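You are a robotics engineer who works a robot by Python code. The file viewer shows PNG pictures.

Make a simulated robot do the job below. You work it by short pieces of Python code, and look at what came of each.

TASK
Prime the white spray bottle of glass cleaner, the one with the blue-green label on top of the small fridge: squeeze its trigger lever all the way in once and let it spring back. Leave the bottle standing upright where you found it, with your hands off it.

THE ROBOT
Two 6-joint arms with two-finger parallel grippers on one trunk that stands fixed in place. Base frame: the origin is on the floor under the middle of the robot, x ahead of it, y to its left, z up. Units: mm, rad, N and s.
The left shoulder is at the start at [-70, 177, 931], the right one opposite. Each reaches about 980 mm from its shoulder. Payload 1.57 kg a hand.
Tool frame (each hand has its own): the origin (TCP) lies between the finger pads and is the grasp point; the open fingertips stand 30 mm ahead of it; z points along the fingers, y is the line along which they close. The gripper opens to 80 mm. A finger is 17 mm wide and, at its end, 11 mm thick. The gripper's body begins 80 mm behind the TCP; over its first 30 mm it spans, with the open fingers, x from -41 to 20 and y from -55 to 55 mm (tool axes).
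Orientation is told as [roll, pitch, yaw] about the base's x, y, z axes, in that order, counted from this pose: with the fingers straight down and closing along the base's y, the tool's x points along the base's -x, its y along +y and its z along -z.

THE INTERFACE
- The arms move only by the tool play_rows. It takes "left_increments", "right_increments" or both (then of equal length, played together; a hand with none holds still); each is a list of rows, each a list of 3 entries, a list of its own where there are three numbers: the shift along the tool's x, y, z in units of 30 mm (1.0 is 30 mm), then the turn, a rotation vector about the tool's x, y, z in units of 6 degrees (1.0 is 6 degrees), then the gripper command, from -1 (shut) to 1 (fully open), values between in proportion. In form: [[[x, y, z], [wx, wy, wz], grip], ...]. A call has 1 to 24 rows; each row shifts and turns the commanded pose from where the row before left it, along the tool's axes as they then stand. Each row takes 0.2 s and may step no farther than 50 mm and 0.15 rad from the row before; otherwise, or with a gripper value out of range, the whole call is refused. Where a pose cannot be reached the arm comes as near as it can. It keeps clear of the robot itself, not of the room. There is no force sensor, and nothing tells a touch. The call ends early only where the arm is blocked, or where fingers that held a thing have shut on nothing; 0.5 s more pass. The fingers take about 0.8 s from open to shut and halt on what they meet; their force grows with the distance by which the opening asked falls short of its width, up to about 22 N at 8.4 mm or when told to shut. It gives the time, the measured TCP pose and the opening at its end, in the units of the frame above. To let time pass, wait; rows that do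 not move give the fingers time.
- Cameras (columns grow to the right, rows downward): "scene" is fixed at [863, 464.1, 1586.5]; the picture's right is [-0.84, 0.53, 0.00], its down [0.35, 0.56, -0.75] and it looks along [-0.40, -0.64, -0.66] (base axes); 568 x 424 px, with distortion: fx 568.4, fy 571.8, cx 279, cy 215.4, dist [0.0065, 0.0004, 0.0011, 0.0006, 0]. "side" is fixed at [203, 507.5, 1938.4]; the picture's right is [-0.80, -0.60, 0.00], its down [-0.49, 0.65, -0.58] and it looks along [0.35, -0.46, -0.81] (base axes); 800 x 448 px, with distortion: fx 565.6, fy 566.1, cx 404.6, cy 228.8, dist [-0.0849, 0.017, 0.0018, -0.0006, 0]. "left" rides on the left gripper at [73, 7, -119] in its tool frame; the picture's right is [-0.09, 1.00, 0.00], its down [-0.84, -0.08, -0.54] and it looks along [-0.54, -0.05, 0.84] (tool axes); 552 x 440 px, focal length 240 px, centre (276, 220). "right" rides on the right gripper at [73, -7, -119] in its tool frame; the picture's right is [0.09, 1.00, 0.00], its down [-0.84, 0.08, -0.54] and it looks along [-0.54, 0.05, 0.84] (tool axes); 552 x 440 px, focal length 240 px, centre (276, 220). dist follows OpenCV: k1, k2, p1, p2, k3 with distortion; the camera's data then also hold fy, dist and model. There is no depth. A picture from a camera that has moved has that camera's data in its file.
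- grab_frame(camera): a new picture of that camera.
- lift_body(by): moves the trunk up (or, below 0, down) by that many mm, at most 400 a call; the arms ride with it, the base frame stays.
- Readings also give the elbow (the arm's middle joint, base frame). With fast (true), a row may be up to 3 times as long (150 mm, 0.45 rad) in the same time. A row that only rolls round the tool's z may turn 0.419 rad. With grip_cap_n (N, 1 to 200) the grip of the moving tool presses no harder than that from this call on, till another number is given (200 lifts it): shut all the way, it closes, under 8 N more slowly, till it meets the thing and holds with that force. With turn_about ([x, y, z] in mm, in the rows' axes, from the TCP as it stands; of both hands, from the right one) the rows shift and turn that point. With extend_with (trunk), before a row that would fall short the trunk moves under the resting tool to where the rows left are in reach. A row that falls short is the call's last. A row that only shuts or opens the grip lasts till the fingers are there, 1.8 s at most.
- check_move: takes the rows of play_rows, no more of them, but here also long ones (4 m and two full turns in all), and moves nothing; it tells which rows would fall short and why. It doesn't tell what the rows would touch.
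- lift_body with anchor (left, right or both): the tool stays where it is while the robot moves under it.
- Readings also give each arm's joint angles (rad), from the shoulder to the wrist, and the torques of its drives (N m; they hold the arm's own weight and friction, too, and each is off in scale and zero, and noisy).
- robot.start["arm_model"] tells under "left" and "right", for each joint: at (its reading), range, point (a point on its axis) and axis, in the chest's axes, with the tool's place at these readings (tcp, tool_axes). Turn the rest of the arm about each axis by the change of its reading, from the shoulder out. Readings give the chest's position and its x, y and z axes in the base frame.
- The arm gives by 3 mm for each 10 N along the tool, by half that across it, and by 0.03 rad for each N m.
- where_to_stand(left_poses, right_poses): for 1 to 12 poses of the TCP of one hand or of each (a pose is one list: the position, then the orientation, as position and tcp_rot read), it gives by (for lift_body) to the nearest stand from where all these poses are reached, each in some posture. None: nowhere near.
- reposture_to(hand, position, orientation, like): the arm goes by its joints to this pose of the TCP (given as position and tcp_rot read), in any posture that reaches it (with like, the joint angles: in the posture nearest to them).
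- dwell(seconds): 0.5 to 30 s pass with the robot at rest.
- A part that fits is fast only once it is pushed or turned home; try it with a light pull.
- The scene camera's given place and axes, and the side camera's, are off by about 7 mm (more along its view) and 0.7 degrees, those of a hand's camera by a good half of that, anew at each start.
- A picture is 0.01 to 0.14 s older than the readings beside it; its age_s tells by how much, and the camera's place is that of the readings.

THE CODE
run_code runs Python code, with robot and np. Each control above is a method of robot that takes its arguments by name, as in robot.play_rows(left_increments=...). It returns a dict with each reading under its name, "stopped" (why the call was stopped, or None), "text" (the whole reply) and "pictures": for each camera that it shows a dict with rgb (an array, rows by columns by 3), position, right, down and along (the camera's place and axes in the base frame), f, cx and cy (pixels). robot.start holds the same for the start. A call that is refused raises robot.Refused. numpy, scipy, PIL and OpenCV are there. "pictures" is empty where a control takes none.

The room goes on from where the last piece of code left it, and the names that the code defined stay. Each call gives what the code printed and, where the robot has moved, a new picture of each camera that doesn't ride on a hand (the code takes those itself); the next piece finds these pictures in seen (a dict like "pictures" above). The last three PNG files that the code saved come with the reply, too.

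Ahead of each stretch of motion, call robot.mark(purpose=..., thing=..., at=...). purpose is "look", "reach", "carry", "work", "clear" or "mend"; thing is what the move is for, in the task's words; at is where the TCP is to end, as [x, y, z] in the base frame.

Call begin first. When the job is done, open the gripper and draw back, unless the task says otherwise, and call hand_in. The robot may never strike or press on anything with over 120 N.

Request:
begin()

```text
The code runs in /workdir/runs/start0.
clock: 0.0
left_position: [411.2, 200.3, 1131.2]
left_tcp_rot: [-0.001, 0.0, -0.002]
left_finger_gap: 79.7
left_joint angles: [0.063, 0.073, 0.0, 1.056, 0.01, 1.395, -0.065]
left_joint torques: [1.21, -15.41, 1.44, -10.4, -0.05, 0.07, -0.11]
left_elbow: [17.7, 178.4, 1264.2]
right_position: [490.2, -196.6, 1159.7]
right_tcp_rot: [0.002, 0.0, 0.0]
right_finger_gap: 79.9
right_joint angles: [0.04, 0.524, 0.0, 0.695, 0.007, 1.393, -0.042]
right_joint torques: [0.71, -18.87, -1.19, -9.09, -0.17, 0.02, -0.1]
right_elbow: [149.2, -183.2, 1191.5]
trunk travel left (down, up): [-214.0, 113.0]
chest position: [-99.7, 0.2, 936.1]
chest axes: [[0.9843, -0.0004, -0.1765], [0.0004, 1.0, 0.0], [0.1765, -0.0001, 0.9843]]
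at 0 s; pictures: scene, side
```

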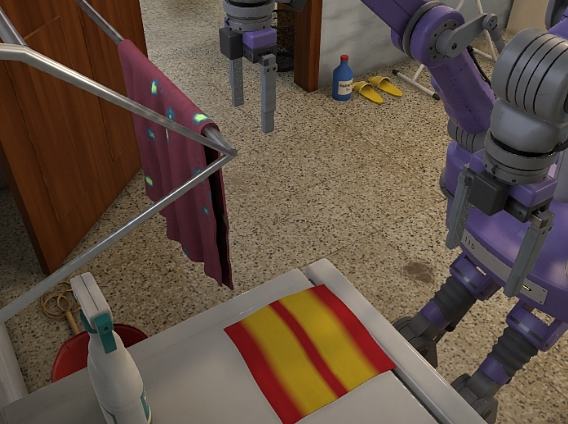

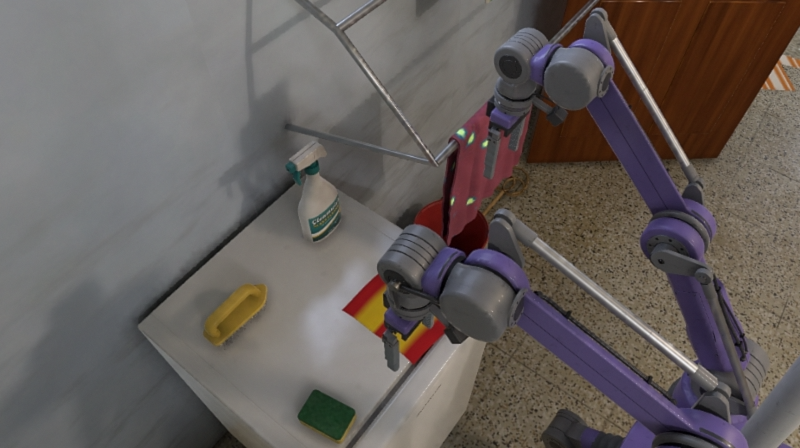

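```python
from PIL import Image
import cv2, json
print(robot.start.keys())
print(robot.start['arm_model'])
P={}
for c in ['scene','side','left','right']:
    r=robot.grab_frame(camera=c)
    P[c]=r['pictures'][c]
    print(c,{k:v for k,v in P[c].items() if k!='rgb'})
def crop(p,box,s,name):
    im=Image.fromarray(p['rgb'] if isinstance(p,dict) else p).crop(box)
    im=im.resize((int(im.width*s),int(im.height*s)),Image.BICUBIC); im.save(name)
crop(P['scene'],(40,254,200,424),6,'a.png')
crop(P['side'],(260,125,380,255),8,'b.png')
Image.fromarray(np.hstack([P['left']['rgb'],P['right']['rgb']])).save('c.png')
```

```text
dict_keys(['stopped', 'text', 'clock', 'left_position', 'left_tcp_rot', 'left_finger_gap', 'left_joint angles', 'left_joint torques', 'left_elbow', 'right_position', 'right_tcp_rot', 'right_finger_gap', 'right_joint angles', 'right_joint torques', 'right_elbow', 'trunk travel left (down, up)', 'chest position', 'chest axes', 'pictures', 'arm_model'])
{'left': {'at': [0.06283, 0.07243, 0.0, 1.0554, 0.01117, 1.39382, -0.0644], 'range': [[-2.25147, 2.25147], [-0.90757, 1.46608], [0.0, 0.0], [0.48869, 2.9147], [-2.86234, 2.86234], [-2.00713, 2.00713], [-3.00197, 3.00197]], 'point': [[30.0, 176.6, -161.9], [30.0, 176.6, 0.0], [37.4, 177.0, 102.7], [54.8, 178.1, 342.3], [329.9, 195.4, 498.4], [429.7, 201.7, 498.4], [441.2, 201.7, 434.5]], 'axis': [[0.0, 0.0, 1.0], [0.0, 0.0, 0.0], [0.0, 0.0, 0.0], [0.0, 0.0, 0.0], [-0.998, -0.0628, 0.0], [-0.0628, 0.998, -0.0113], [-0.1765, 0.0, 0.9843]], 'slides': [False, False, False, False, False, False, False], 'tcp': [468.5, 201.7, 281.9], 'tool_axes': [[-0.9843, 0.0005, -0.1765], [0.0005, 1.0, 0.0001], [0.1765, 0.0, -0.9843]]}, 'right': {'at': [0.04084, 0.5236, 0.0, 0.69429, 0.00733, 1.39312, -0.04119], 'range': [[-2.25147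, 2.25147], [-0.90757, 1.46608], [0.0, 0.0], [0.48869, 2.9147], [-2.86234, 2.86234], [-2.00713, 2.00713], [-3.00197, 3.00197]], 'point': [[30.0, -176.6, -161.9], [30.0, -176.6, 0.0], [81.4, -178.7, 89.2], [201.5, -183.6, 297.2], [404.0, -191.8, 540.7], [503.9, -195.9, 540.7], [515.4, -195.9, 476.7]], 'axis': [[0.0, 0.0, -1.0], [0.0, 0.0, 0.0], [0.0, 0.0, 0.0], [0.0, 0.0, 0.0], [0.9992, -0.0408, 0.0], [0.0408, 0.9991, 0.0073], [0.1769, 0.0, -0.9842]], 'slides': [False, False, False, False, False, False, False], 'tcp': [542.8, -195.9, 324.1], 'tool_axes': [[-0.9842, 0.0004, -0.1769], [0.0003, 1.0, 0.0001], [0.1769, 0.0, -0.9842]]}}
scene {'position': array([ 863. ,  464.1, 1586.5]), 'right': array([-0.8449,  0.5349,  0.    ]), 'down': array([ 0.3526,  0.557 , -0.752 ]), 'along': array([-0.4023, -0.6353, -0.6592]), 'f': 568.4, 'cx': 279.0, 'cy': 215.4, 'fy': 571.8, 'dist': array([0.0065, 0.0004, 0.0011, 0.0006, 0.    ]), 'model': 'radial', 'age_s': 0.114}
side {'position': array([ 203. ,  507.5, 1938.4]), 'right': array([-0.7975, -0.6034,  0.    ]), 'down': array([-0.4915,  0.6496, -0.5801]), 'along': array([ 0.35  , -0.4626, -0.8145]), 'f': 565.6, 'cx': 404.6, 'cy': 228.8, 'fy': 566.1, 'dist': array([-0.0849,  0.017 ,  0.0018, -0.0006,  0.    ]), 'model': 'radial', 'age_s': 0.108}
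left {'position': array([ 337. ,  207.7, 1249.6]), 'right': array([ 9.320e-02,  9.957e-01, -5.000e-04]), 'down': array([ 0.8373, -0.078 ,  0.5412]), 'along': array([ 0.5388, -0.0508, -0.8409]), 'f': 239.5, 'cx': 276.0, 'cy': 220.0, 'age_s': 0.109}
right {'position': array([ 417.5, -204.9, 1278.4]), 'right': array([-9.170e-02,  9.958e-01,  1.000e-04]), 'down': array([0.8368, 0.0771, 0.5421]), 'along': array([ 0.5398,  0.0497, -0.8403]), 'f': 239.5, 'cx': 276.0, 'cy': 220.0, 'age_s': 0.088}
at 0 s; pictures: a.png, b.png, c.png
```

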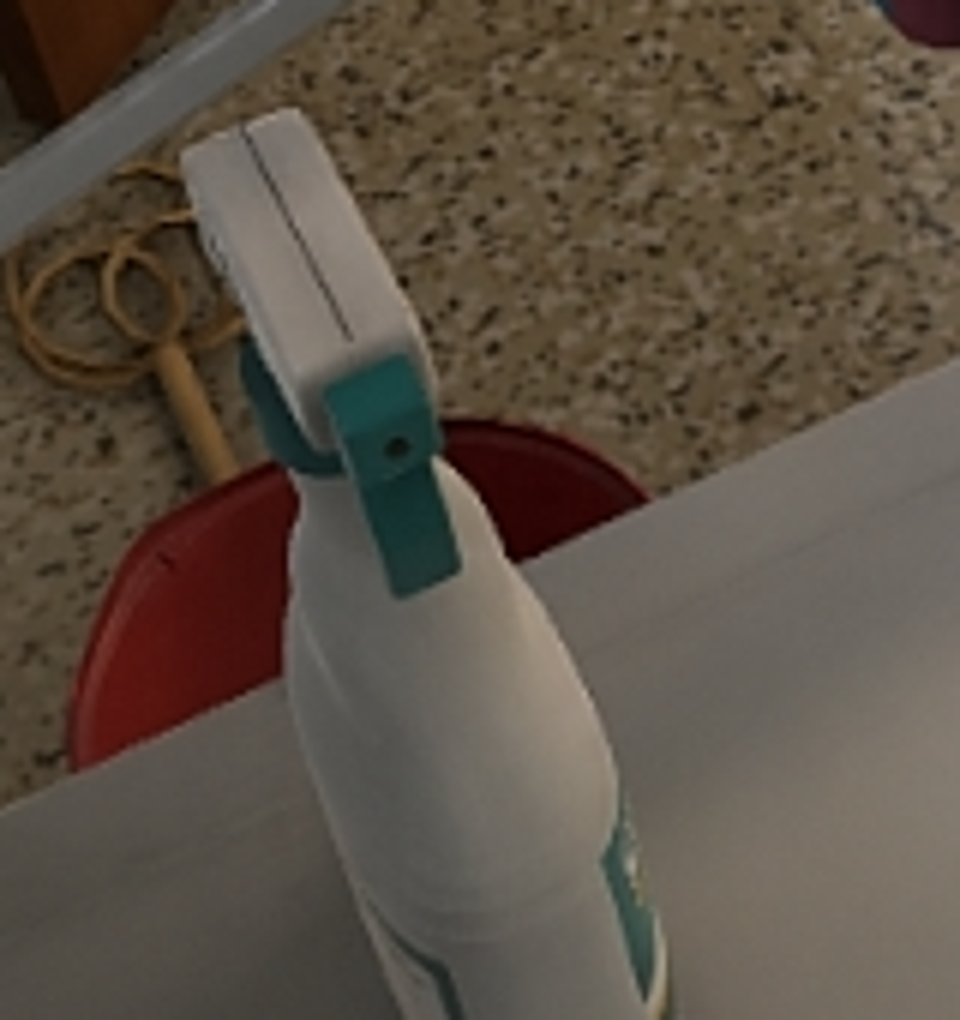

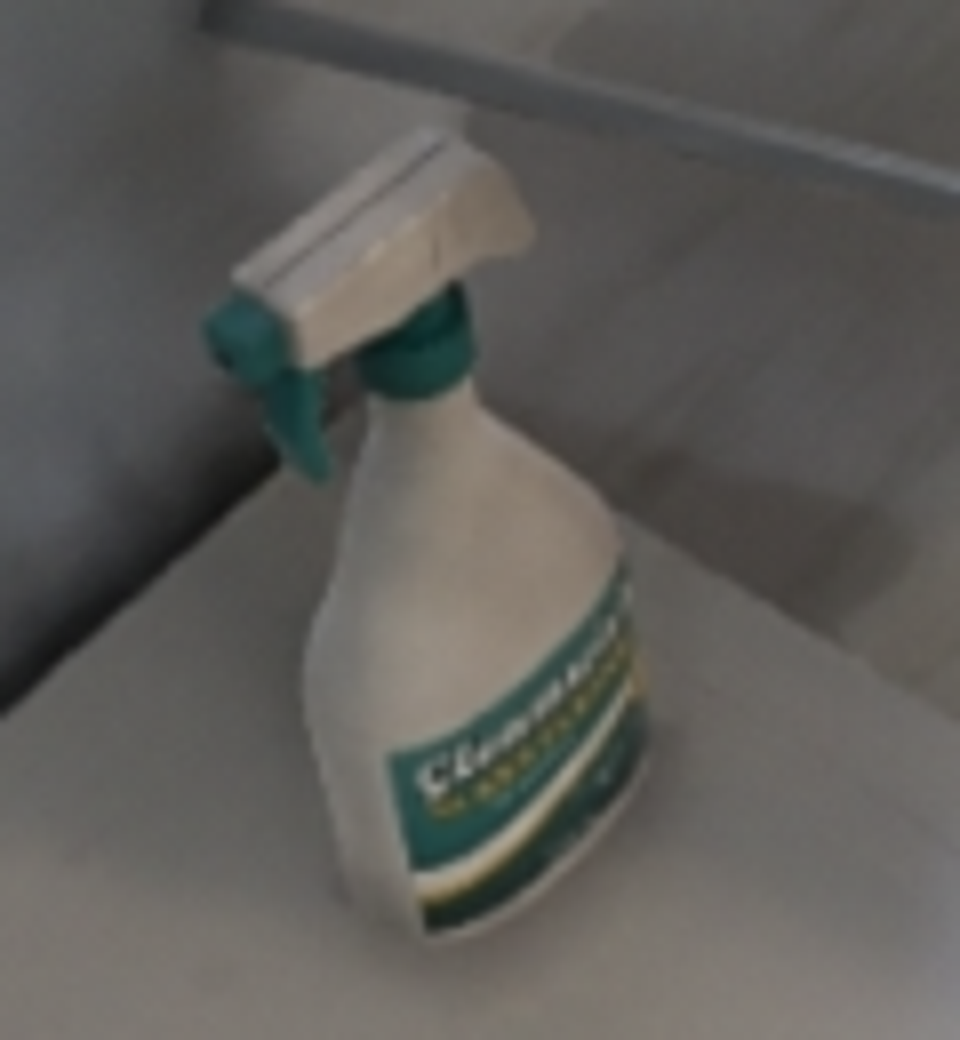

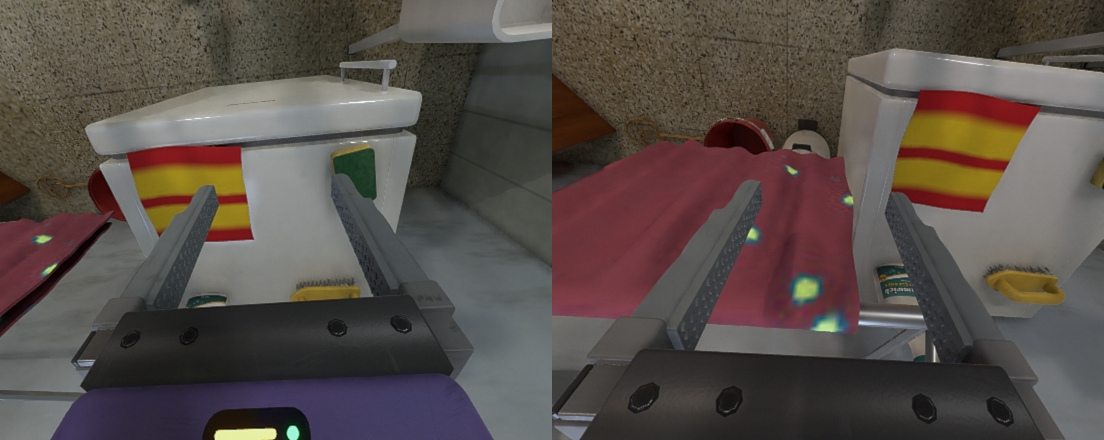

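```python
from scipy.spatial.transform import Rotation as Rot
np.set_printoptions(precision=2,suppress=True)
def KD(p):
    return np.array([[p['f'],0,p['cx']],[0,p.get('fy',p['f']),p['cy']],[0,0,1.]]), np.array(p.get('dist',np.zeros(5)),float)
def ray(p,uv):
    K,D=KD(p)
    n=cv2.undistortPoints(np.array([[uv]],float),K,D)[0,0]
    d=n[0]*np.array(p['right'])+n[1]*np.array(p['down'])+np.array(p['along'])
    return np.array(p['position'],float),d/np.linalg.norm(d)
def proj(p,X):
    K,D=KD(p); X=np.atleast_2d(np.array(X,float))-p['position']
    c=np.c_[X@p['right'],X@p['down'],X@p['along']]
    return cv2.projectPoints(c,np.zeros(3),np.zeros(3),K,D)[0][:,0]
def tri(*obs):
    A=np.zeros((3,3));b=np.zeros(3);rs=[ray(p,uv) for p,uv in obs]
    for o,d in rs:
        M=np.eye(3)-np.outer(d,d);A+=M;b+=M@o
    X=np.linalg.solve(A,b)
    return X,[round(float(np.linalg.norm(np.cross(X-o,d))),1) for o,d in rs]
def onplane(p,uv,n,d0):
    o,d=ray(p,uv);n=np.array(n,float);return o+d*(d0-o@n)/(d@n)
sc=lambda u,v:(40+u/6-.5,254+v/6-.5)
sd=lambda u,v:(260+u/8-.5,125+v/8-.5)
for n,a,b in [('nozzle',(397,447),(222,355)),('ridge back',(240,125),(447,138)),('ridge front',(352,342),(268,282)),('lever tip',(430,585),(318,478)),('label corner',(603,860),(390,752))]:
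    print(n,*tri((P['scene'],sc(*a)),(P['side'],sd(*b))))
for n,a,b in [('rack corner',(235,153),(436,164)),('flag corner',(224,329),(343,310))]:
    print(n,*tri((P['scene'],a),(P['side'],b)))
crop(P['scene'],(0,0,568,424),2,'a.png')
crop(P['side'],(120,0,620,448),2.4,'b.png')
```

```text
nozzle [ 819.57   67.32 1121.89] [0.2, 0.2]
ridge back [ 819.88  -14.13 1127.76] [1.0, 1.0]
ridge front [ 819.55   49.35 1131.34] [0.7, 0.7]
lever tip [ 819.03   47.76 1058.59] [0.5, 0.5]
label corner [804.29  55.73 963.12] [1.0, 1.0]
rack corner [ 581.85  -89.53 1154.43] [0.9, 0.9]
flag corner [647.66 104.33 961.61] [77.3, 77.3]
at 0 s; pictures: a.png, b.png
```

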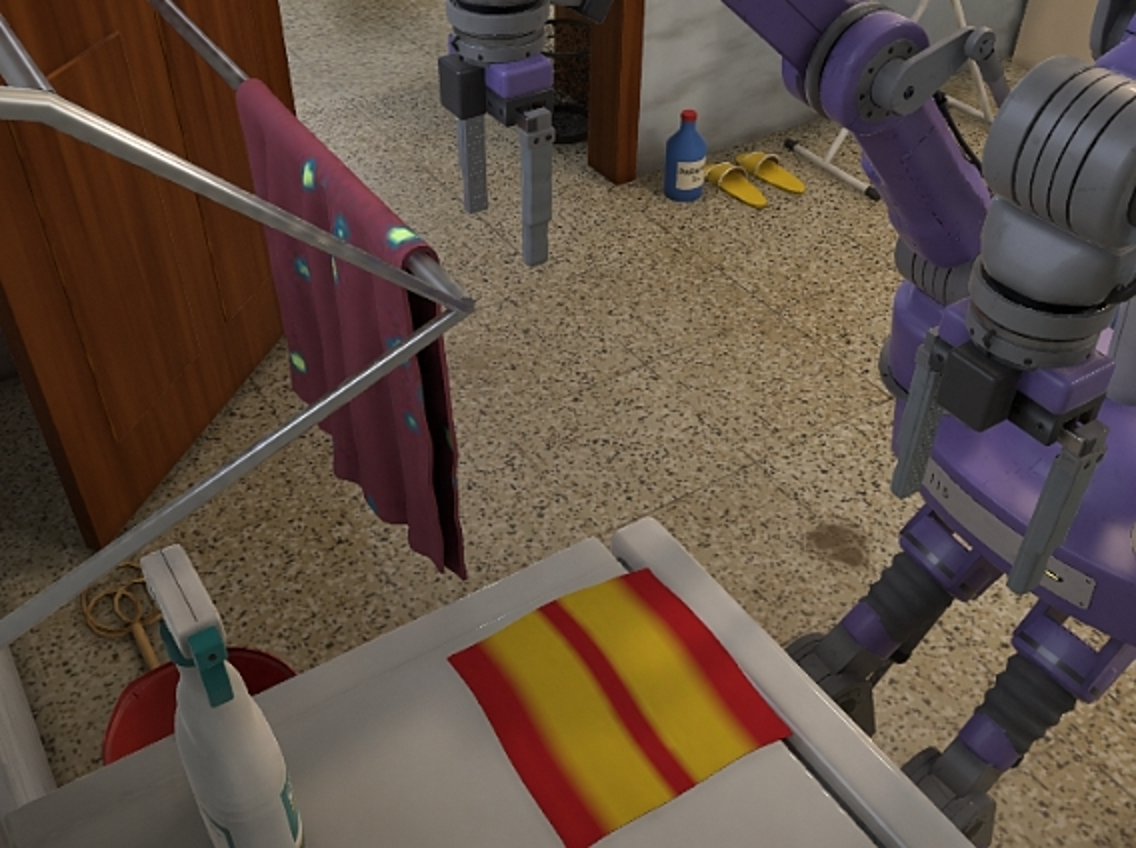

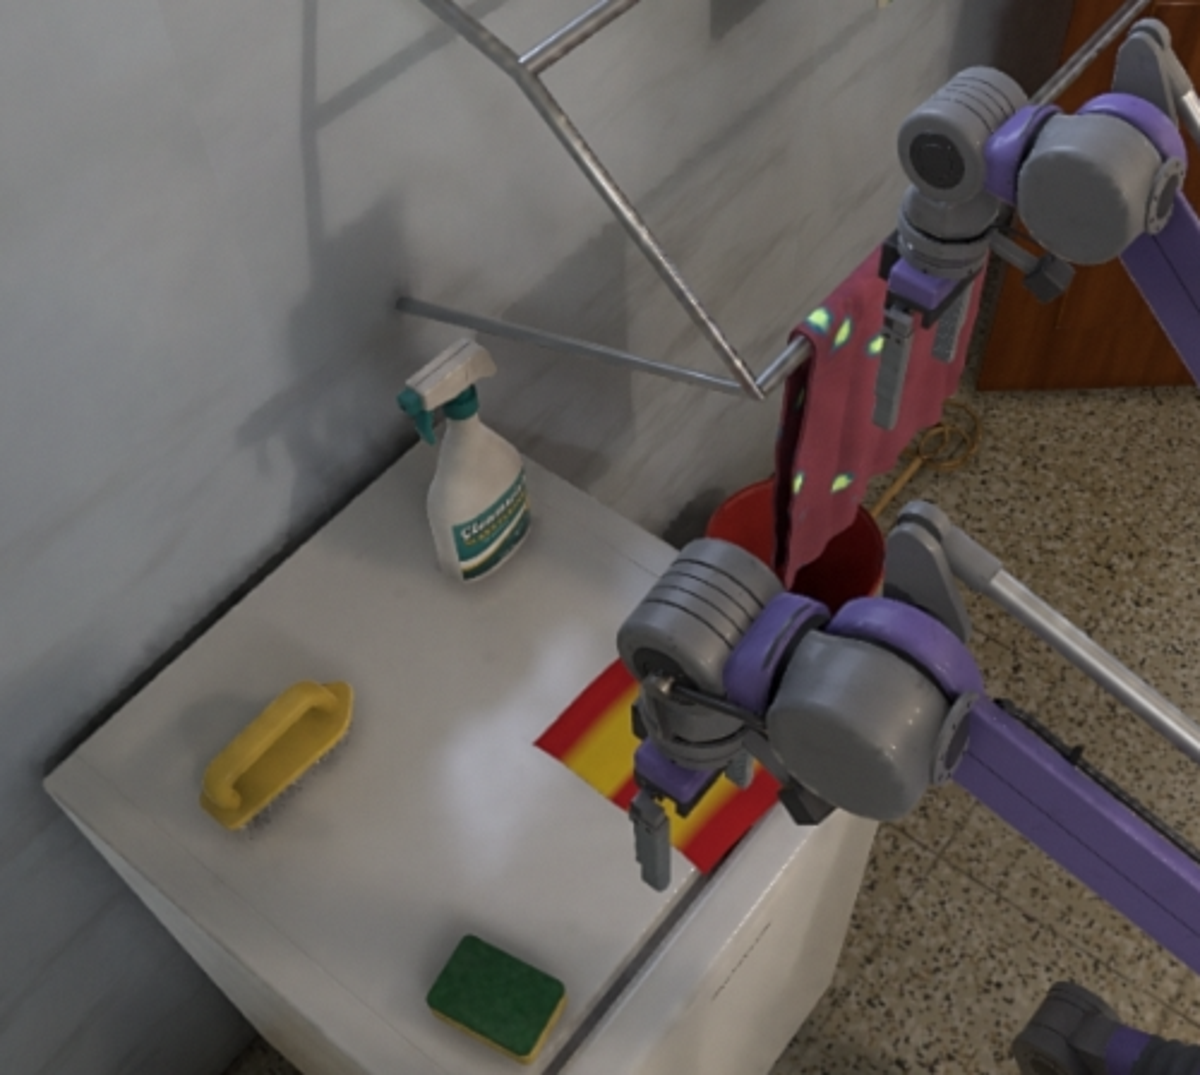

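```python
from PIL import ImageDraw
def rect(p,x,y0,y1,z0,z1,s=5,grid=10):
    # view from -x: left is +y
    ys=y1-np.arange(int((y1-y0)*s))/s; zs=z1-np.arange(int((z1-z0)*s))/s
    Y,Z=np.meshgrid(ys,zs)
    uv=proj(p,np.c_[np.full(Y.size,x),Y.ravel(),Z.ravel()]).reshape(*Y.shape,2).astype(np.float32)
    im=cv2.remap(p['rgb'],uv[...,0],uv[...,1],cv2.INTER_CUBIC)
    im=Image.fromarray((255*(im/255.)**0.7).astype(np.uint8)); d=ImageDraw.Draw(im,'RGBA')
    for y in range(y0,y1+1,grid):
        d.line([((y1-y)*s,0),((y1-y)*s,im.height)],fill=(255,255,0,50)); d.text(((y1-y)*s+2,2),str(y))
    for z in range(z0,z1+1,grid):
        d.line([(0,(z1-z)*s),(im.width,(z1-z)*s)],fill=(255,255,0,50)); d.text((2,(z1-z)*s+2),str(z))
    return im
def avg(c,n=6):
    ps=[robot.grab_frame(camera=c)['pictures'][c] for i in range(n)]
    p=dict(ps[-1]);p['rgb']=np.mean([q['rgb'] for q in ps],0).round().astype(np.uint8);return p
S0={c:avg(c) for c in ['scene','side']}
rect(S0['side'],819.5,-70,100,980,1160,6).save('a.png')
for n,a,b in [('rack joint',(25,50),(120+522/2.4,68/2.4)),('flag corner',(284,423),(343,310))]:
    print(n,*tri((P['scene'],a),(P['side'],b)))
print('strut wall',onplane(P['side'],(120+400/2.4,303/2.4),[0,1,0],-89.5))
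print('bottle base',onplane(P['side'],sd(435,945),[1,0,0],804))
print('flag',tri((P['left'],(254,240)),(P['side'],(343,310)),(P['right'],(984-552,211))))
print('flag',tri((P['scene'],(324,284)),(P['left'],(128,152)),(P['right'],(920-552,90))))
```

```text
rack joint [ 797.1   -87.66 1354.97] [3.8, 3.8]
flag corner [643.79 137.69 862.92] [6.1, 6.1]
strut wall [1000.43  -89.5  1007.67]
bottle base [804.    56.56 870.03]
flag (array([641.27, 137.69, 851.8 ]), [5.8, 5.7, 2.4])
flag (array([437.66, -56.4 , 842.9 ]), [2.4, 1.1, 1.5])
at 0 s; pictures: a.png
```

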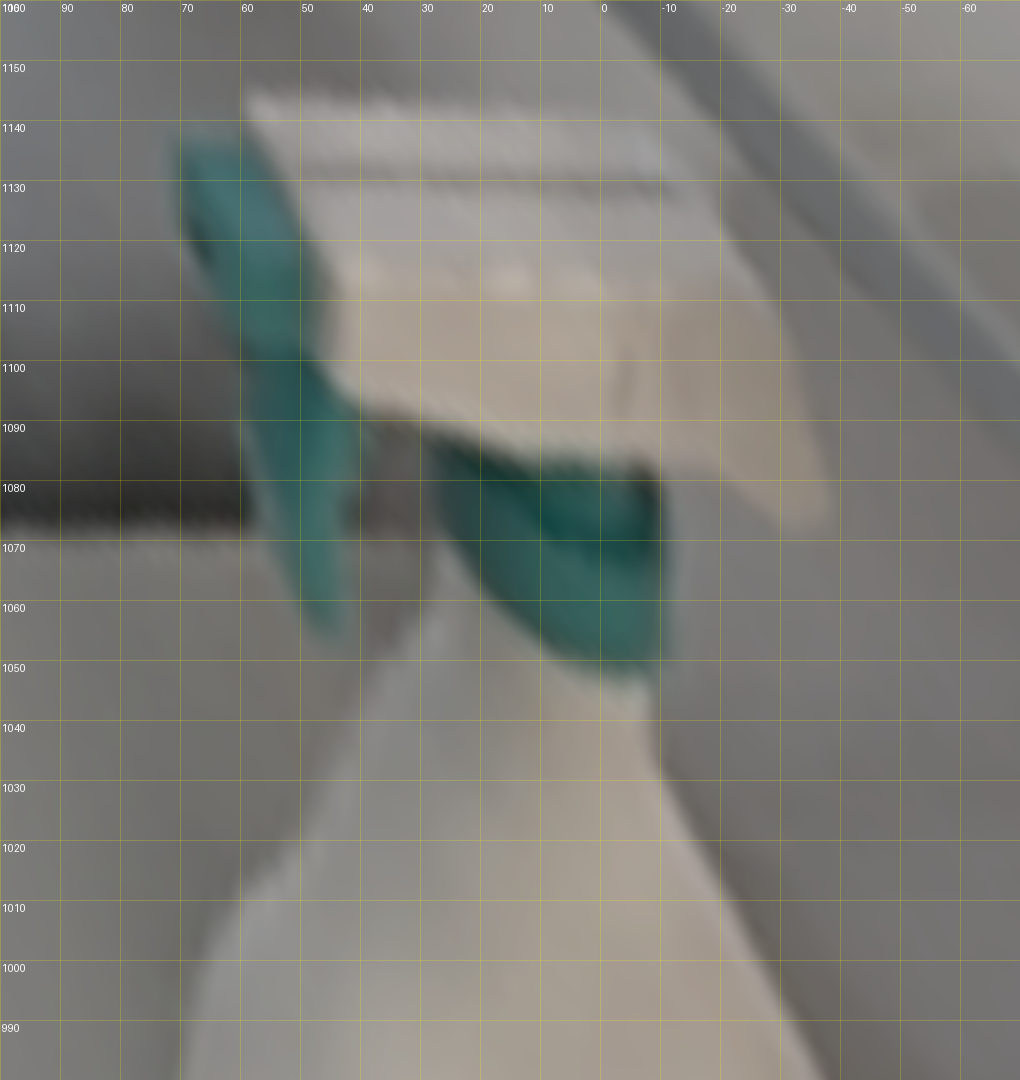

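```python
R0=np.diag([-1.,1,-1])
def Rof(rpy): return Rot.from_euler('xyz',rpy).as_matrix()@R0
def rows_from(poses,grips):
    out=[]
    for (p0,Ra),(p1,Rb),g in zip(poses[:-1],poses[1:],grips):
        out.append([(Ra.T@(p1-p0)/30).tolist(),(np.degrees(Rot.from_matrix(Ra.T@Rb).as_rotvec())/6).tolist(),float(g)])
    return out
def line(p0,Ra,p1,Rb,n):
    rv=Rot.from_matrix(Ra.T@Rb).as_rotvec(); ts=np.linspace(0,1,n+1); ss=ts*ts*(3-2*ts)
    return [(np.array(p0)+(np.array(p1)-p0)*s,Ra@Rot.from_rotvec(rv*s).as_matrix()) for s in ss]
st=robot.start
p0=np.array(st['left_position']);Ra=Rof(st['left_tcp_rot'])
for pit in [-90,-80,-70]:
    Rb=Rof([0,np.radians(pit),0])
    for tgt in ([730,24,1072],[820,24,1072]):
        r=robot.check_move(left_increments=rows_from(line(p0,Ra,np.array(tgt,float),Rb,20),[1]*20))
        print(pit,tgt,r['text'])
print(robot.where_to_stand(left_poses=[[730,24,1072,0,-1.5708,0],[830,10,1072,0,-1.5708,0]])['text'])
```

```text
-90 [730, 24, 1072] every row is in reach
-90 [820, 24, 1072] every row is in reach
-80 [730, 24, 1072] every row is in reach
-80 [820, 24, 1072] every row is in reach
-70 [730, 24, 1072] every row is in reach
-70 [820, 24, 1072] every row is in reach
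by: 100.0
at 0 s; pictures: scene, side
```

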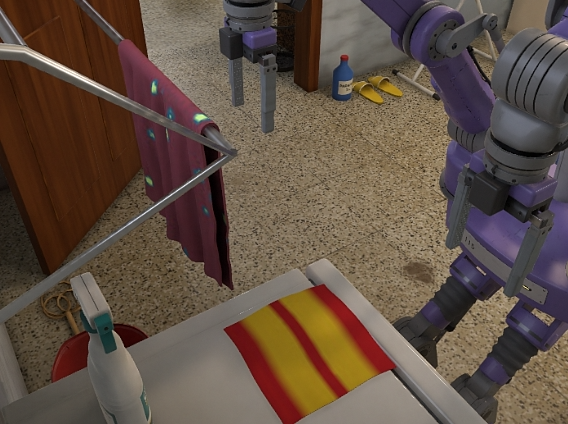

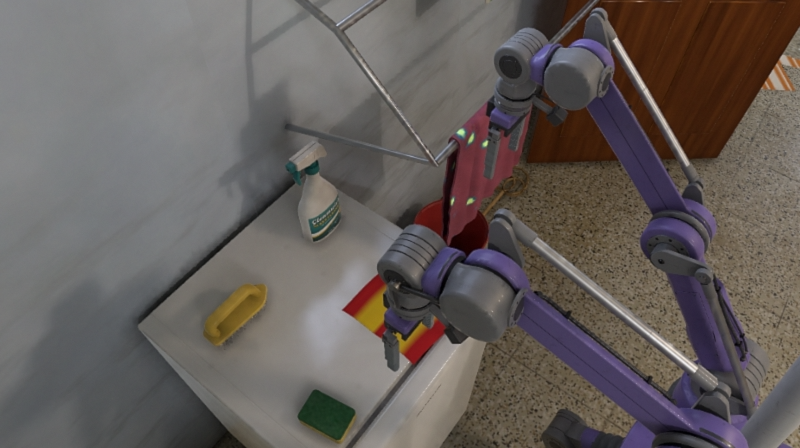

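```python
RH=Rof([0,-np.pi/2,0])
tgt=np.array([745,24,1072.])
robot.mark(purpose='reach',thing='trigger lever of the white spray bottle',at=tgt.tolist())
r=robot.play_rows(left_increments=rows_from(line(p0,Ra,tgt,RH,18),[1]*18))
print(r['text'])
L1=avg('left');S1={c:avg(c) for c in ['scene','side']}
crop(L1,(0,0,552,440),2,'a.png')
rect(L1,819.5,-70,100,980,1160,6).save('b.png')
```

```text
clock: 4.0
left_position: [745.7, 24.6, 1072.4]
left_tcp_rot: [0.857, -1.565, -0.86]
left_finger_gap: 79.7
left_joint angles: [-0.262, 0.517, 0.0, 1.74, -2.169, 0.312, 2.143]
left_joint torques: [0.92, -24.03, 1.09, -10.95, -0.42, 0.62, -0.07]
left_elbow: [142.9, 132.2, 1194.1]
right_position: [490.1, -196.6, 1159.7]
right_tcp_rot: [0.002, 0.0, 0.0]
right_finger_gap: 79.9
right_joint angles: [0.042, 0.522, 0.0, 0.695, 0.007, 1.393, -0.042]
right_joint torques: [0.89, -18.54, -1.08, -9.4, -0.13, 0.03, -0.07]
right_elbow: [149.2, -183.2, 1191.5]
left joints allow a turn about the tool's z of: [5.061, -0.873]
trunk travel left (down, up): [-214.0, 113.0]
chest position: [-99.7, 0.2, 936.1]
chest axes: [[0.9843, 0.0, -0.1765], [0.0, 1.0, 0.0], [0.1765, 0.0, 0.9843]]
at 4 s; pictures: scene, side, a.png, b.png
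```

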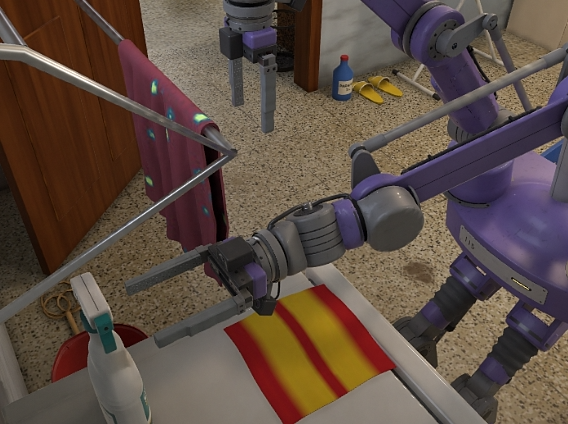

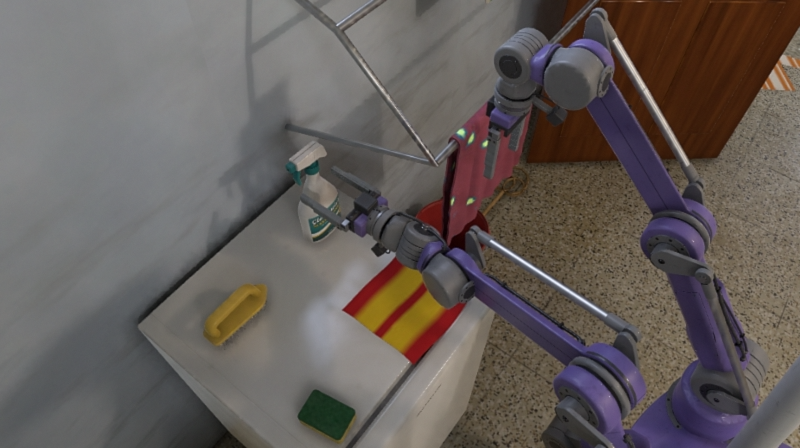

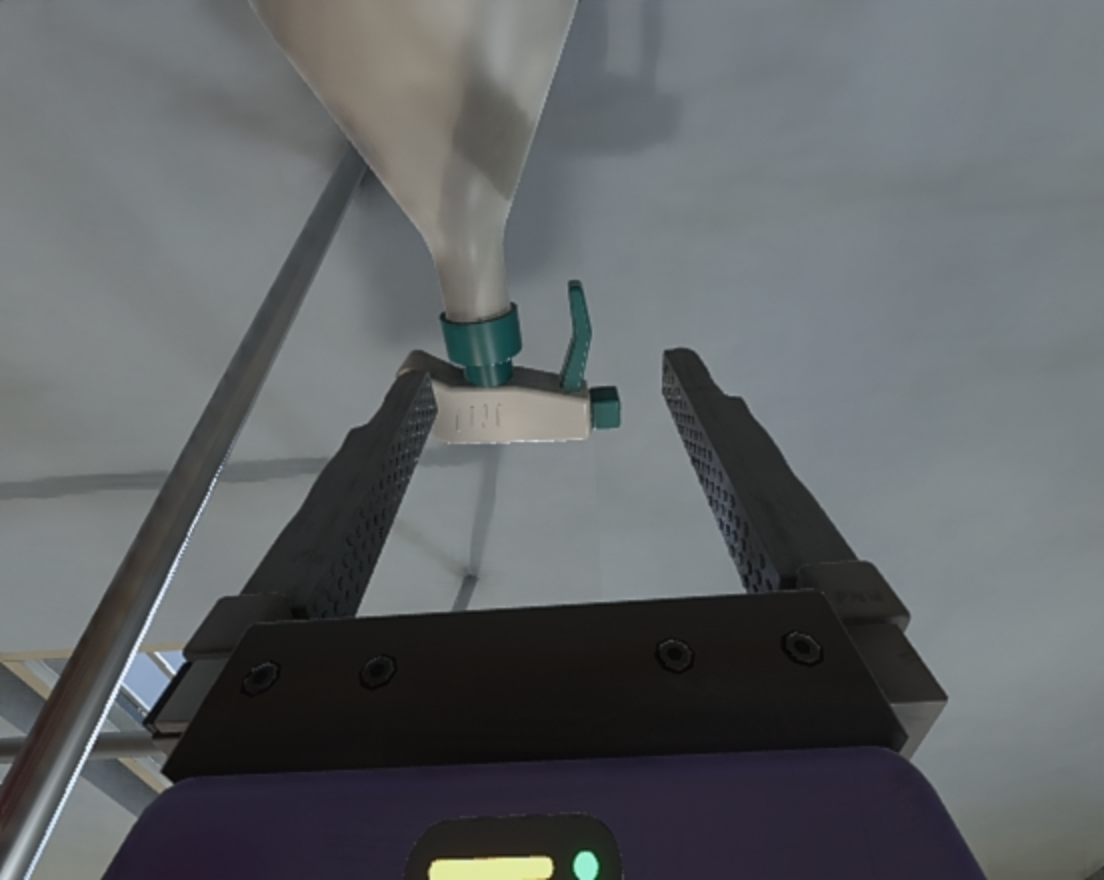

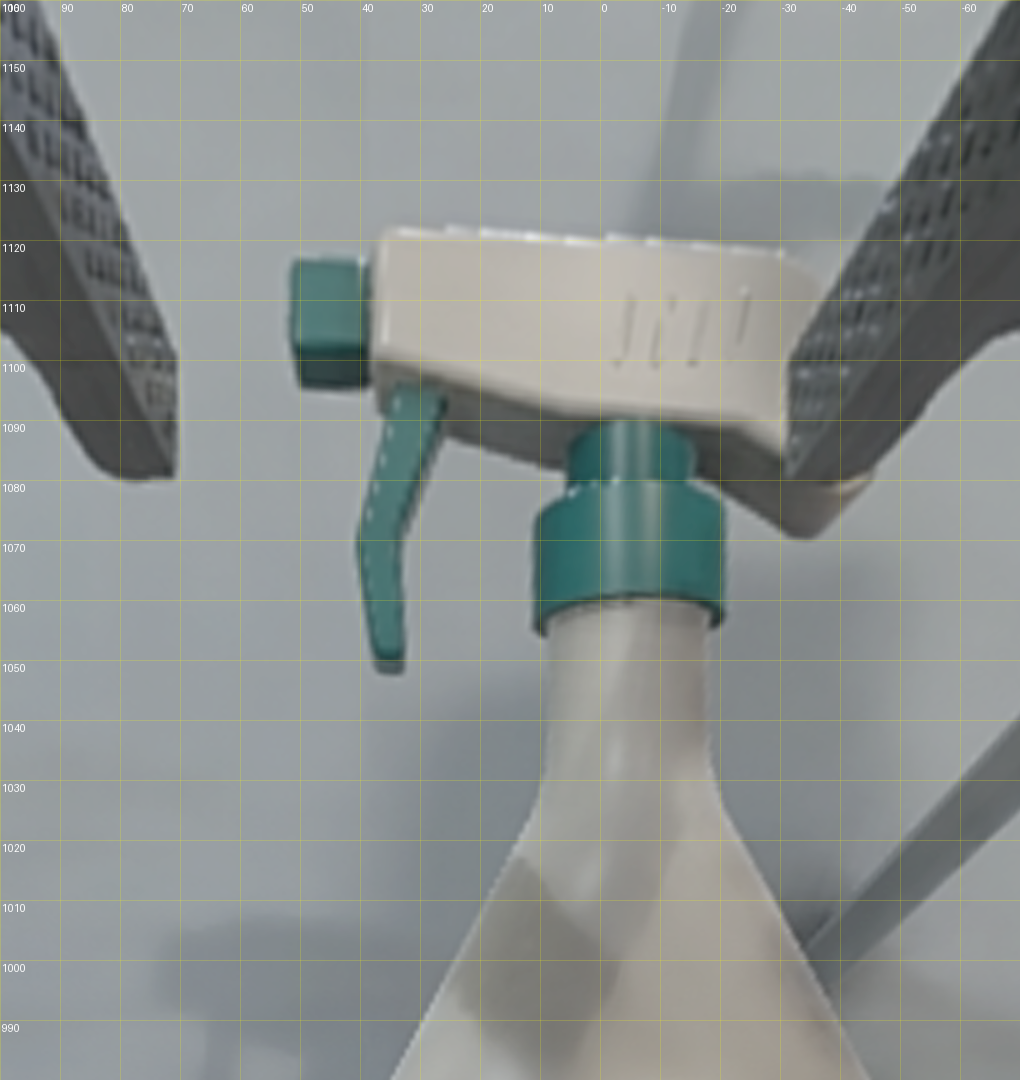

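```python
r1=r
def tips(r,h='left'):
    p=np.array(r[h+'_position']);R=Rof(r[h+'_tcp_rot']);g=r[h+'_finger_gap']/2
    return np.array([p+R@[x,y,30] for y in (g,-g) for x in (8.5,-8.5)])
def zoom(p,box,s,pts=None,gam=0.7):
    im=Image.fromarray((255*(p['rgb']/255.)**gam).astype(np.uint8)).crop(box)
    im=im.resize((int(im.width*s),int(im.height*s)),Image.BICUBIC);d=ImageDraw.Draw(im)
    if pts is not None:
        for u,v in proj(p,pts):
            u=(u+.5-box[0])*s;v=(v+.5-box[1])*s;d.ellipse([u-3,v-3,u+3,v+3],outline=(255,0,0))
    return im
T=tips(r1);print(T)
zoom(S1['scene'],(60,255,220,375),7,T).save('a.png')
zoom(S1['side'],(275,130,375,230),10,T).save('b.png')
zoom(L1,(190,120,370,240),6,T).save('c.png')
print({k:v for k,v in L1.items() if k!='rgb'})
```

```text
[[ 775.79   64.4  1063.96]
 [ 775.85   64.32 1080.96]
 [ 775.55  -15.3  1063.61]
 [ 775.61  -15.38 1080.61]]
{'position': array([627.3,  32.1, 998.9]), 'right': array([0. , 1. , 0.1]), 'down': array([-0.54, -0.08,  0.84]), 'along': array([ 0.84, -0.05,  0.54]), 'f': 239.5, 'cx': 276.0, 'cy': 220.0, 'age_s': 0.094}
at 4 s; pictures: a.png, b.png, c.png
```

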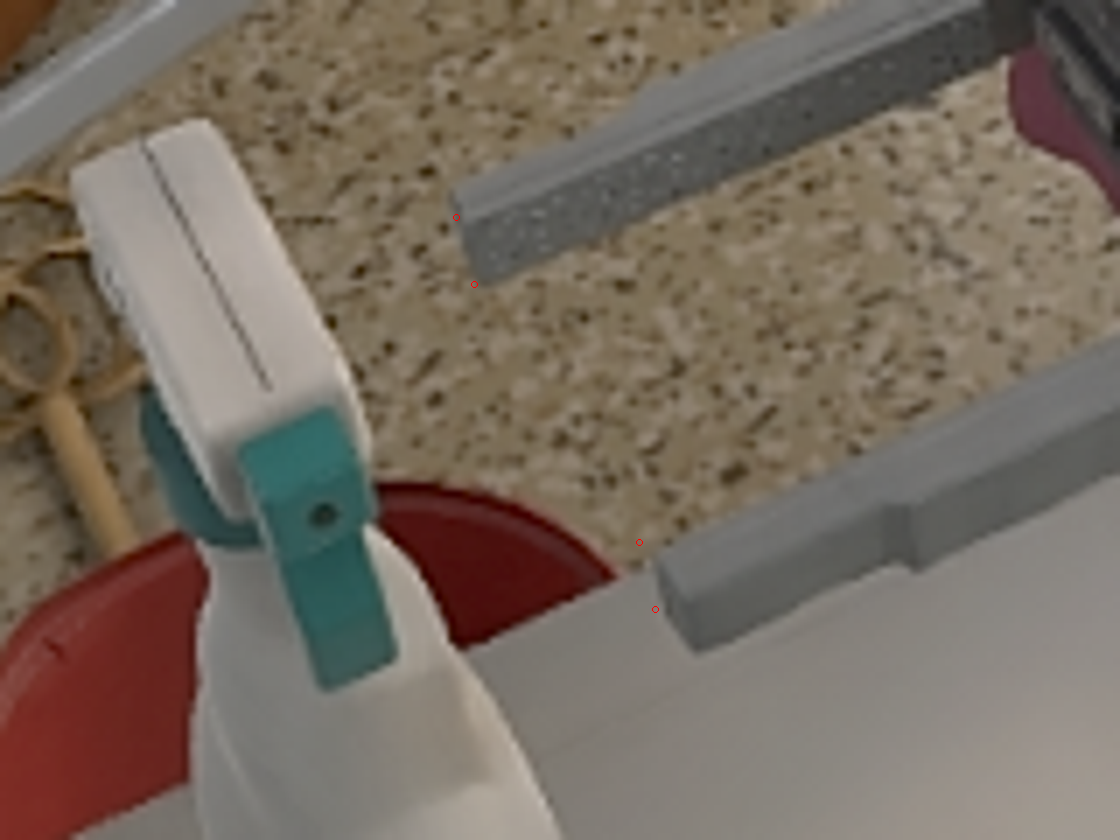

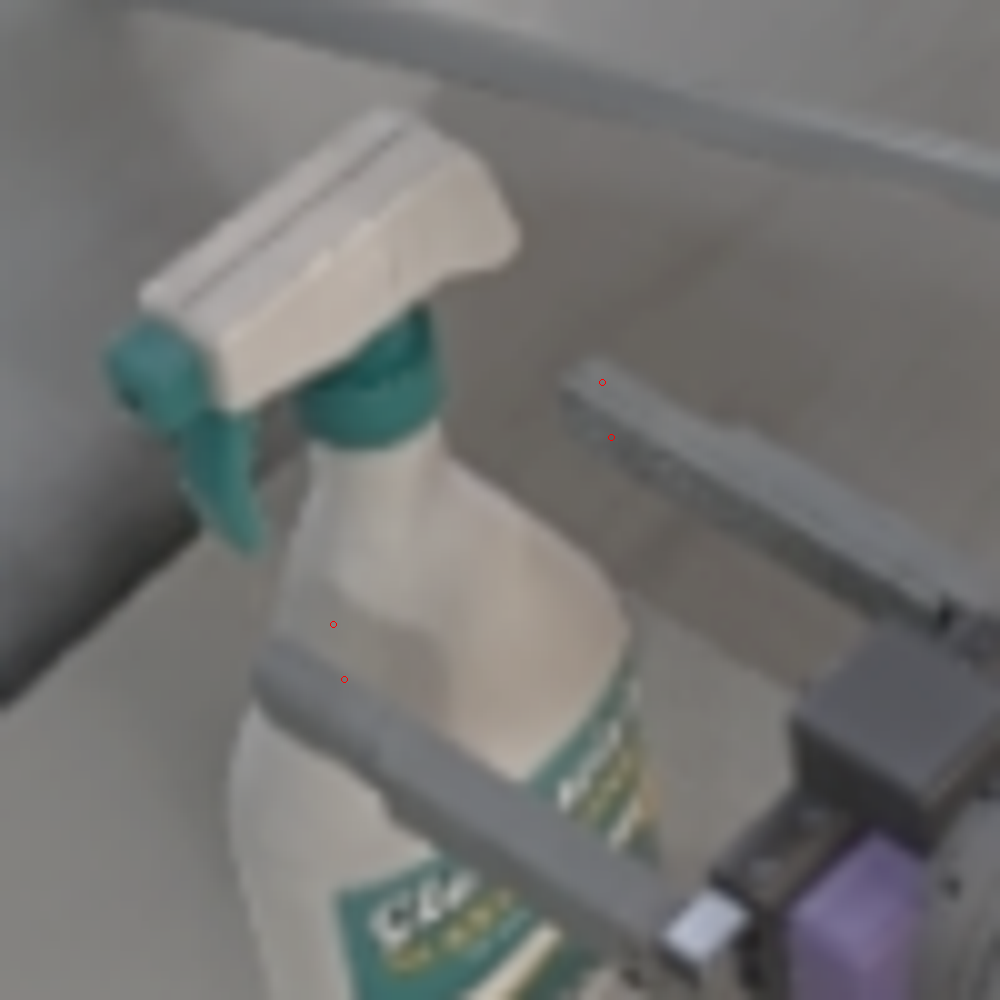

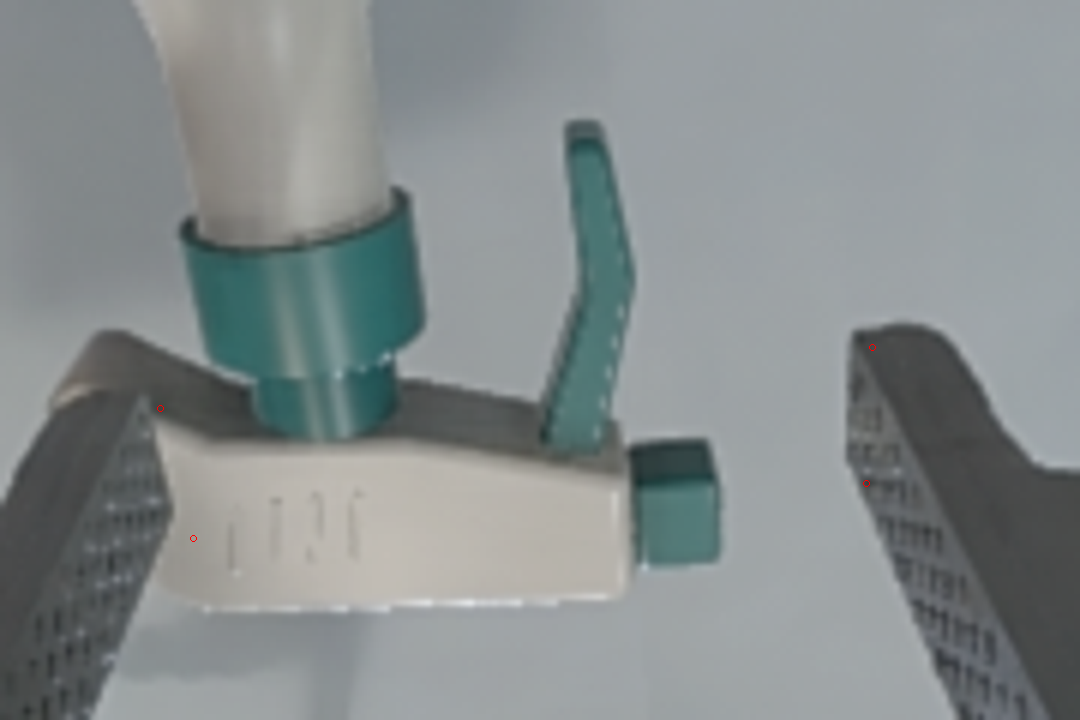

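```python
from scipy.optimize import least_squares
def adj(p,x):
    q=dict(p);R=Rot.from_rotvec(x[3:]).as_matrix()
    B=np.c_[p['right'],p['down'],p['along']]
    q['position']=p['position']+B@x[:3];B2=B@R
    q['right'],q['down'],q['along']=B2.T;return q
cams=[S1['scene'],S1['side'],L1]
cv=[lambda u,v:(60+u/7-.5,255+v/7-.5),lambda u,v:(275+u/10-.5,130+v/10-.5),lambda u,v:(190+u/6-.5,120+v/6-.5)]
known=[(0,T[3],(462,222)),(0,T[2],(481,288)),(0,T[1],(655,558)),(1,T[3],(560,382)),(1,T[2],(572,432)),(1,T[1],(286,632)),
(2,T[0],(853,333)),(2,T[1],(848,458)),(2,T[2],(143,393)),(2,T[3],(173,515))]
sh={'nozzle':[(0,(322,514)),(1,(128,397)),(2,(715,500))],'tipnear':[(0,(397,658)),(1,(252,553)),(2,(606,150))],'tipfar':[(0,(325,690)),(2,(600,122))],
'headcorner':[(0,(335,365)),(1,(222,358)),(2,(625,595))],'rb':[(0,(143,145)),(1,(408,122))],'rf':[(0,(270,390)),(1,(182,308))]}
def res(x):
    cs=[adj(c,x[6*i:6*i+6]) for i,c in enumerate(cams)];o=[]
    for i,X,uv in known:o+=list((proj(cs[i],X)[0]-cv[i](*uv))/0.8)
    for j,ob in enumerate(sh.values()):
        for i,uv in ob:o+=list((proj(cs[i],x[18+3*j:21+3*j])[0]-cv[i](*uv))/0.7)
    for i,(a,b) in enumerate([(5,.008),(5,.008),(2.5,.005)]):o+=list(x[6*i:6*i+3]/[a,a,a*1.5])+list(x[6*i+3:6*i+6]/b)
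    return o
x0=np.r_[np.zeros(18),np.tile([820,50,1100],len(sh))]
so=least_squares(res,x0,x_scale='jac');print(so.cost,so.x[:18].reshape(3,6),np.array(so.fun))
for j,k in enumerate(sh):print(k,so.x[18+3*j:21+3*j])
CX={'scene':so.x[:6],'side':so.x[6:12],'left':so.x[12:18]}
XB=so.x[18]
rect(adj(L1,CX['left']),XB,-70,100,980,1160,6).save('b.png')
```

```text
14.127486214835887 [[-2.16 -0.3   1.2   0.    0.    0.  ]
 [ 2.24 -1.6   6.46 -0.    0.    0.  ]
 [ 1.81  1.91 -0.57 -0.    0.    0.  ]] [ 0.74  0.28  0.56  0.46 -0.84 -1.53 -0.41  0.01 -0.83  0.76 -0.06 -0.52
 -0.23 -1.18 -0.22  1.24 -0.09 -0.92  0.58  0.81 -0.67 -0.17  1.24  0.22
  0.64 -0.07 -0.08 -0.17 -0.11  0.23  0.01 -0.03  0.07  0.23 -0.13  0.12
  0.87  1.48  0.33 -2.28 -0.33  0.36 -0.51 -0.63 -0.22  1.43 -0.06 -0.07
 -0.03  0.17 -0.43 -0.06  0.16  0.08  0.05  0.05  0.45 -0.32  0.86 -0.16
  0.62  0.56  0.72  0.76 -0.15 -0.53  0.41  0.06]
nozzle [ 819.71   53.69 1108.82]
tipnear [ 813.59   39.8  1052.51]
tipfar [ 825.41   39.52 1052.03]
headcorner [ 809.09   38.09 1118.22]
rb [ 819.61  -25.74 1116.64]
rf [ 819.33   38.53 1121.32]
at 4 s; pictures: b.png
```

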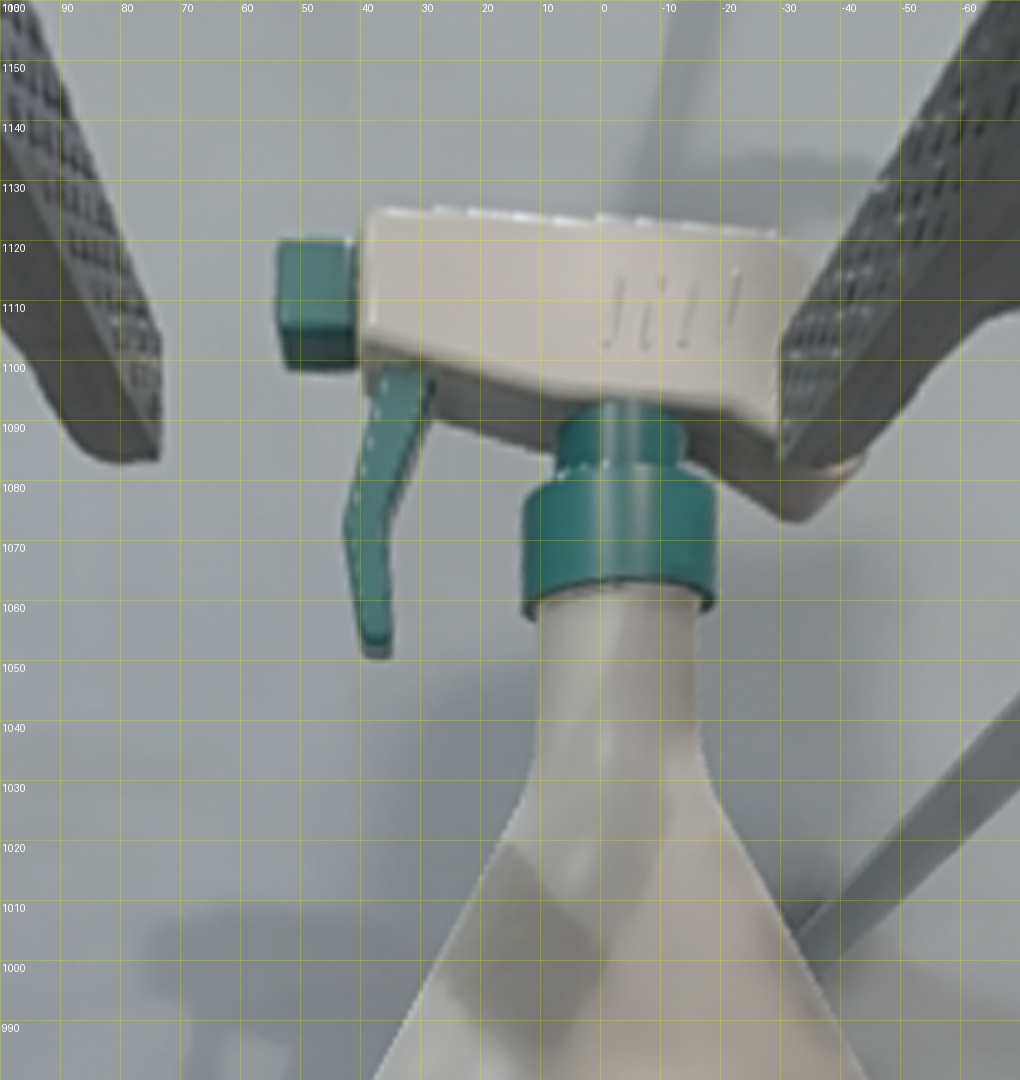

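```python
pa=np.array(r1['left_position']);pb=np.array([819.5,11.5,1056.5])
sm=lambda t:(lambda t:t*t*(3-2*t))(np.clip(t,0,1))
n=10;poses=[]
for t in np.linspace(0,1,n+1):
    p=pa+(pb-pa)*np.array([sm(t**1.25),sm(t/0.55),sm(t/0.55)]);poses.append((p,RH))
print(np.array([p for p,_ in poses]))
robot.mark(purpose='reach',thing='trigger lever of the white spray bottle',at=pb.tolist())
r2=robot.play_rows(left_increments=rows_from(poses,[1]*n));print(r2['text'])
L2=adj(avg('left'),CX['left'])
rect(L2,XB,-70,100,980,1160,6).save('b.png')
zoom(adj(avg('scene'),CX['scene']),(40,255,200,424),6,tips(r2)).save('a.png')
```

```text
[[ 745.7    24.6  1072.4 ]
 [ 746.37   23.46 1071.01]
 [ 749.31   20.66 1067.62]
 [ 755.     17.16 1063.37]
 [ 763.35   13.89 1059.4 ]
 [ 773.87   11.81 1056.87]
 [ 785.7    11.5  1056.5 ]
 [ 797.72   11.5  1056.5 ]
 [ 808.51   11.5  1056.5 ]
 [ 816.41   11.5  1056.5 ]
 [ 819.5    11.5  1056.5 ]]
clock: 6.5
left_position: [819.1, 13.6, 1055.9]
left_tcp_rot: [0.908, -1.566, -0.911]
left_finger_gap: 79.7
left_joint angles: [-0.25, 0.778, 0.0, 1.58, -2.189, 0.304, 2.162]
left_joint torques: [-0.24, -27.2, 1.5, -11.36, -0.36, 0.46, 0.02]
left_elbow: [202.6, 117.7, 1132.5]
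right_position: [490.2, -196.6, 1159.7]
right_tcp_rot: [0.002, 0.0, 0.0]
right_finger_gap: 79.9
right_joint angles: [0.042, 0.522, 0.0, 0.695, 0.007, 1.393, -0.042]
right_joint torques: [0.84, -18.58, -1.17, -9.21, -0.18, 0.04, -0.13]
right_elbow: [149.2, -183.2, 1191.5]
left joints allow a turn about the tool's z of: [5.061, -0.873]
trunk travel left (down, up): [-214.0, 113.0]
chest position: [-99.7, 0.2, 936.1]
chest axes: [[0.9843, 0.0, -0.1765], [0.0, 1.0, 0.0], [0.1765, 0.0, 0.9843]]
at 6 s; pictures: scene, side, b.png, a.png
```

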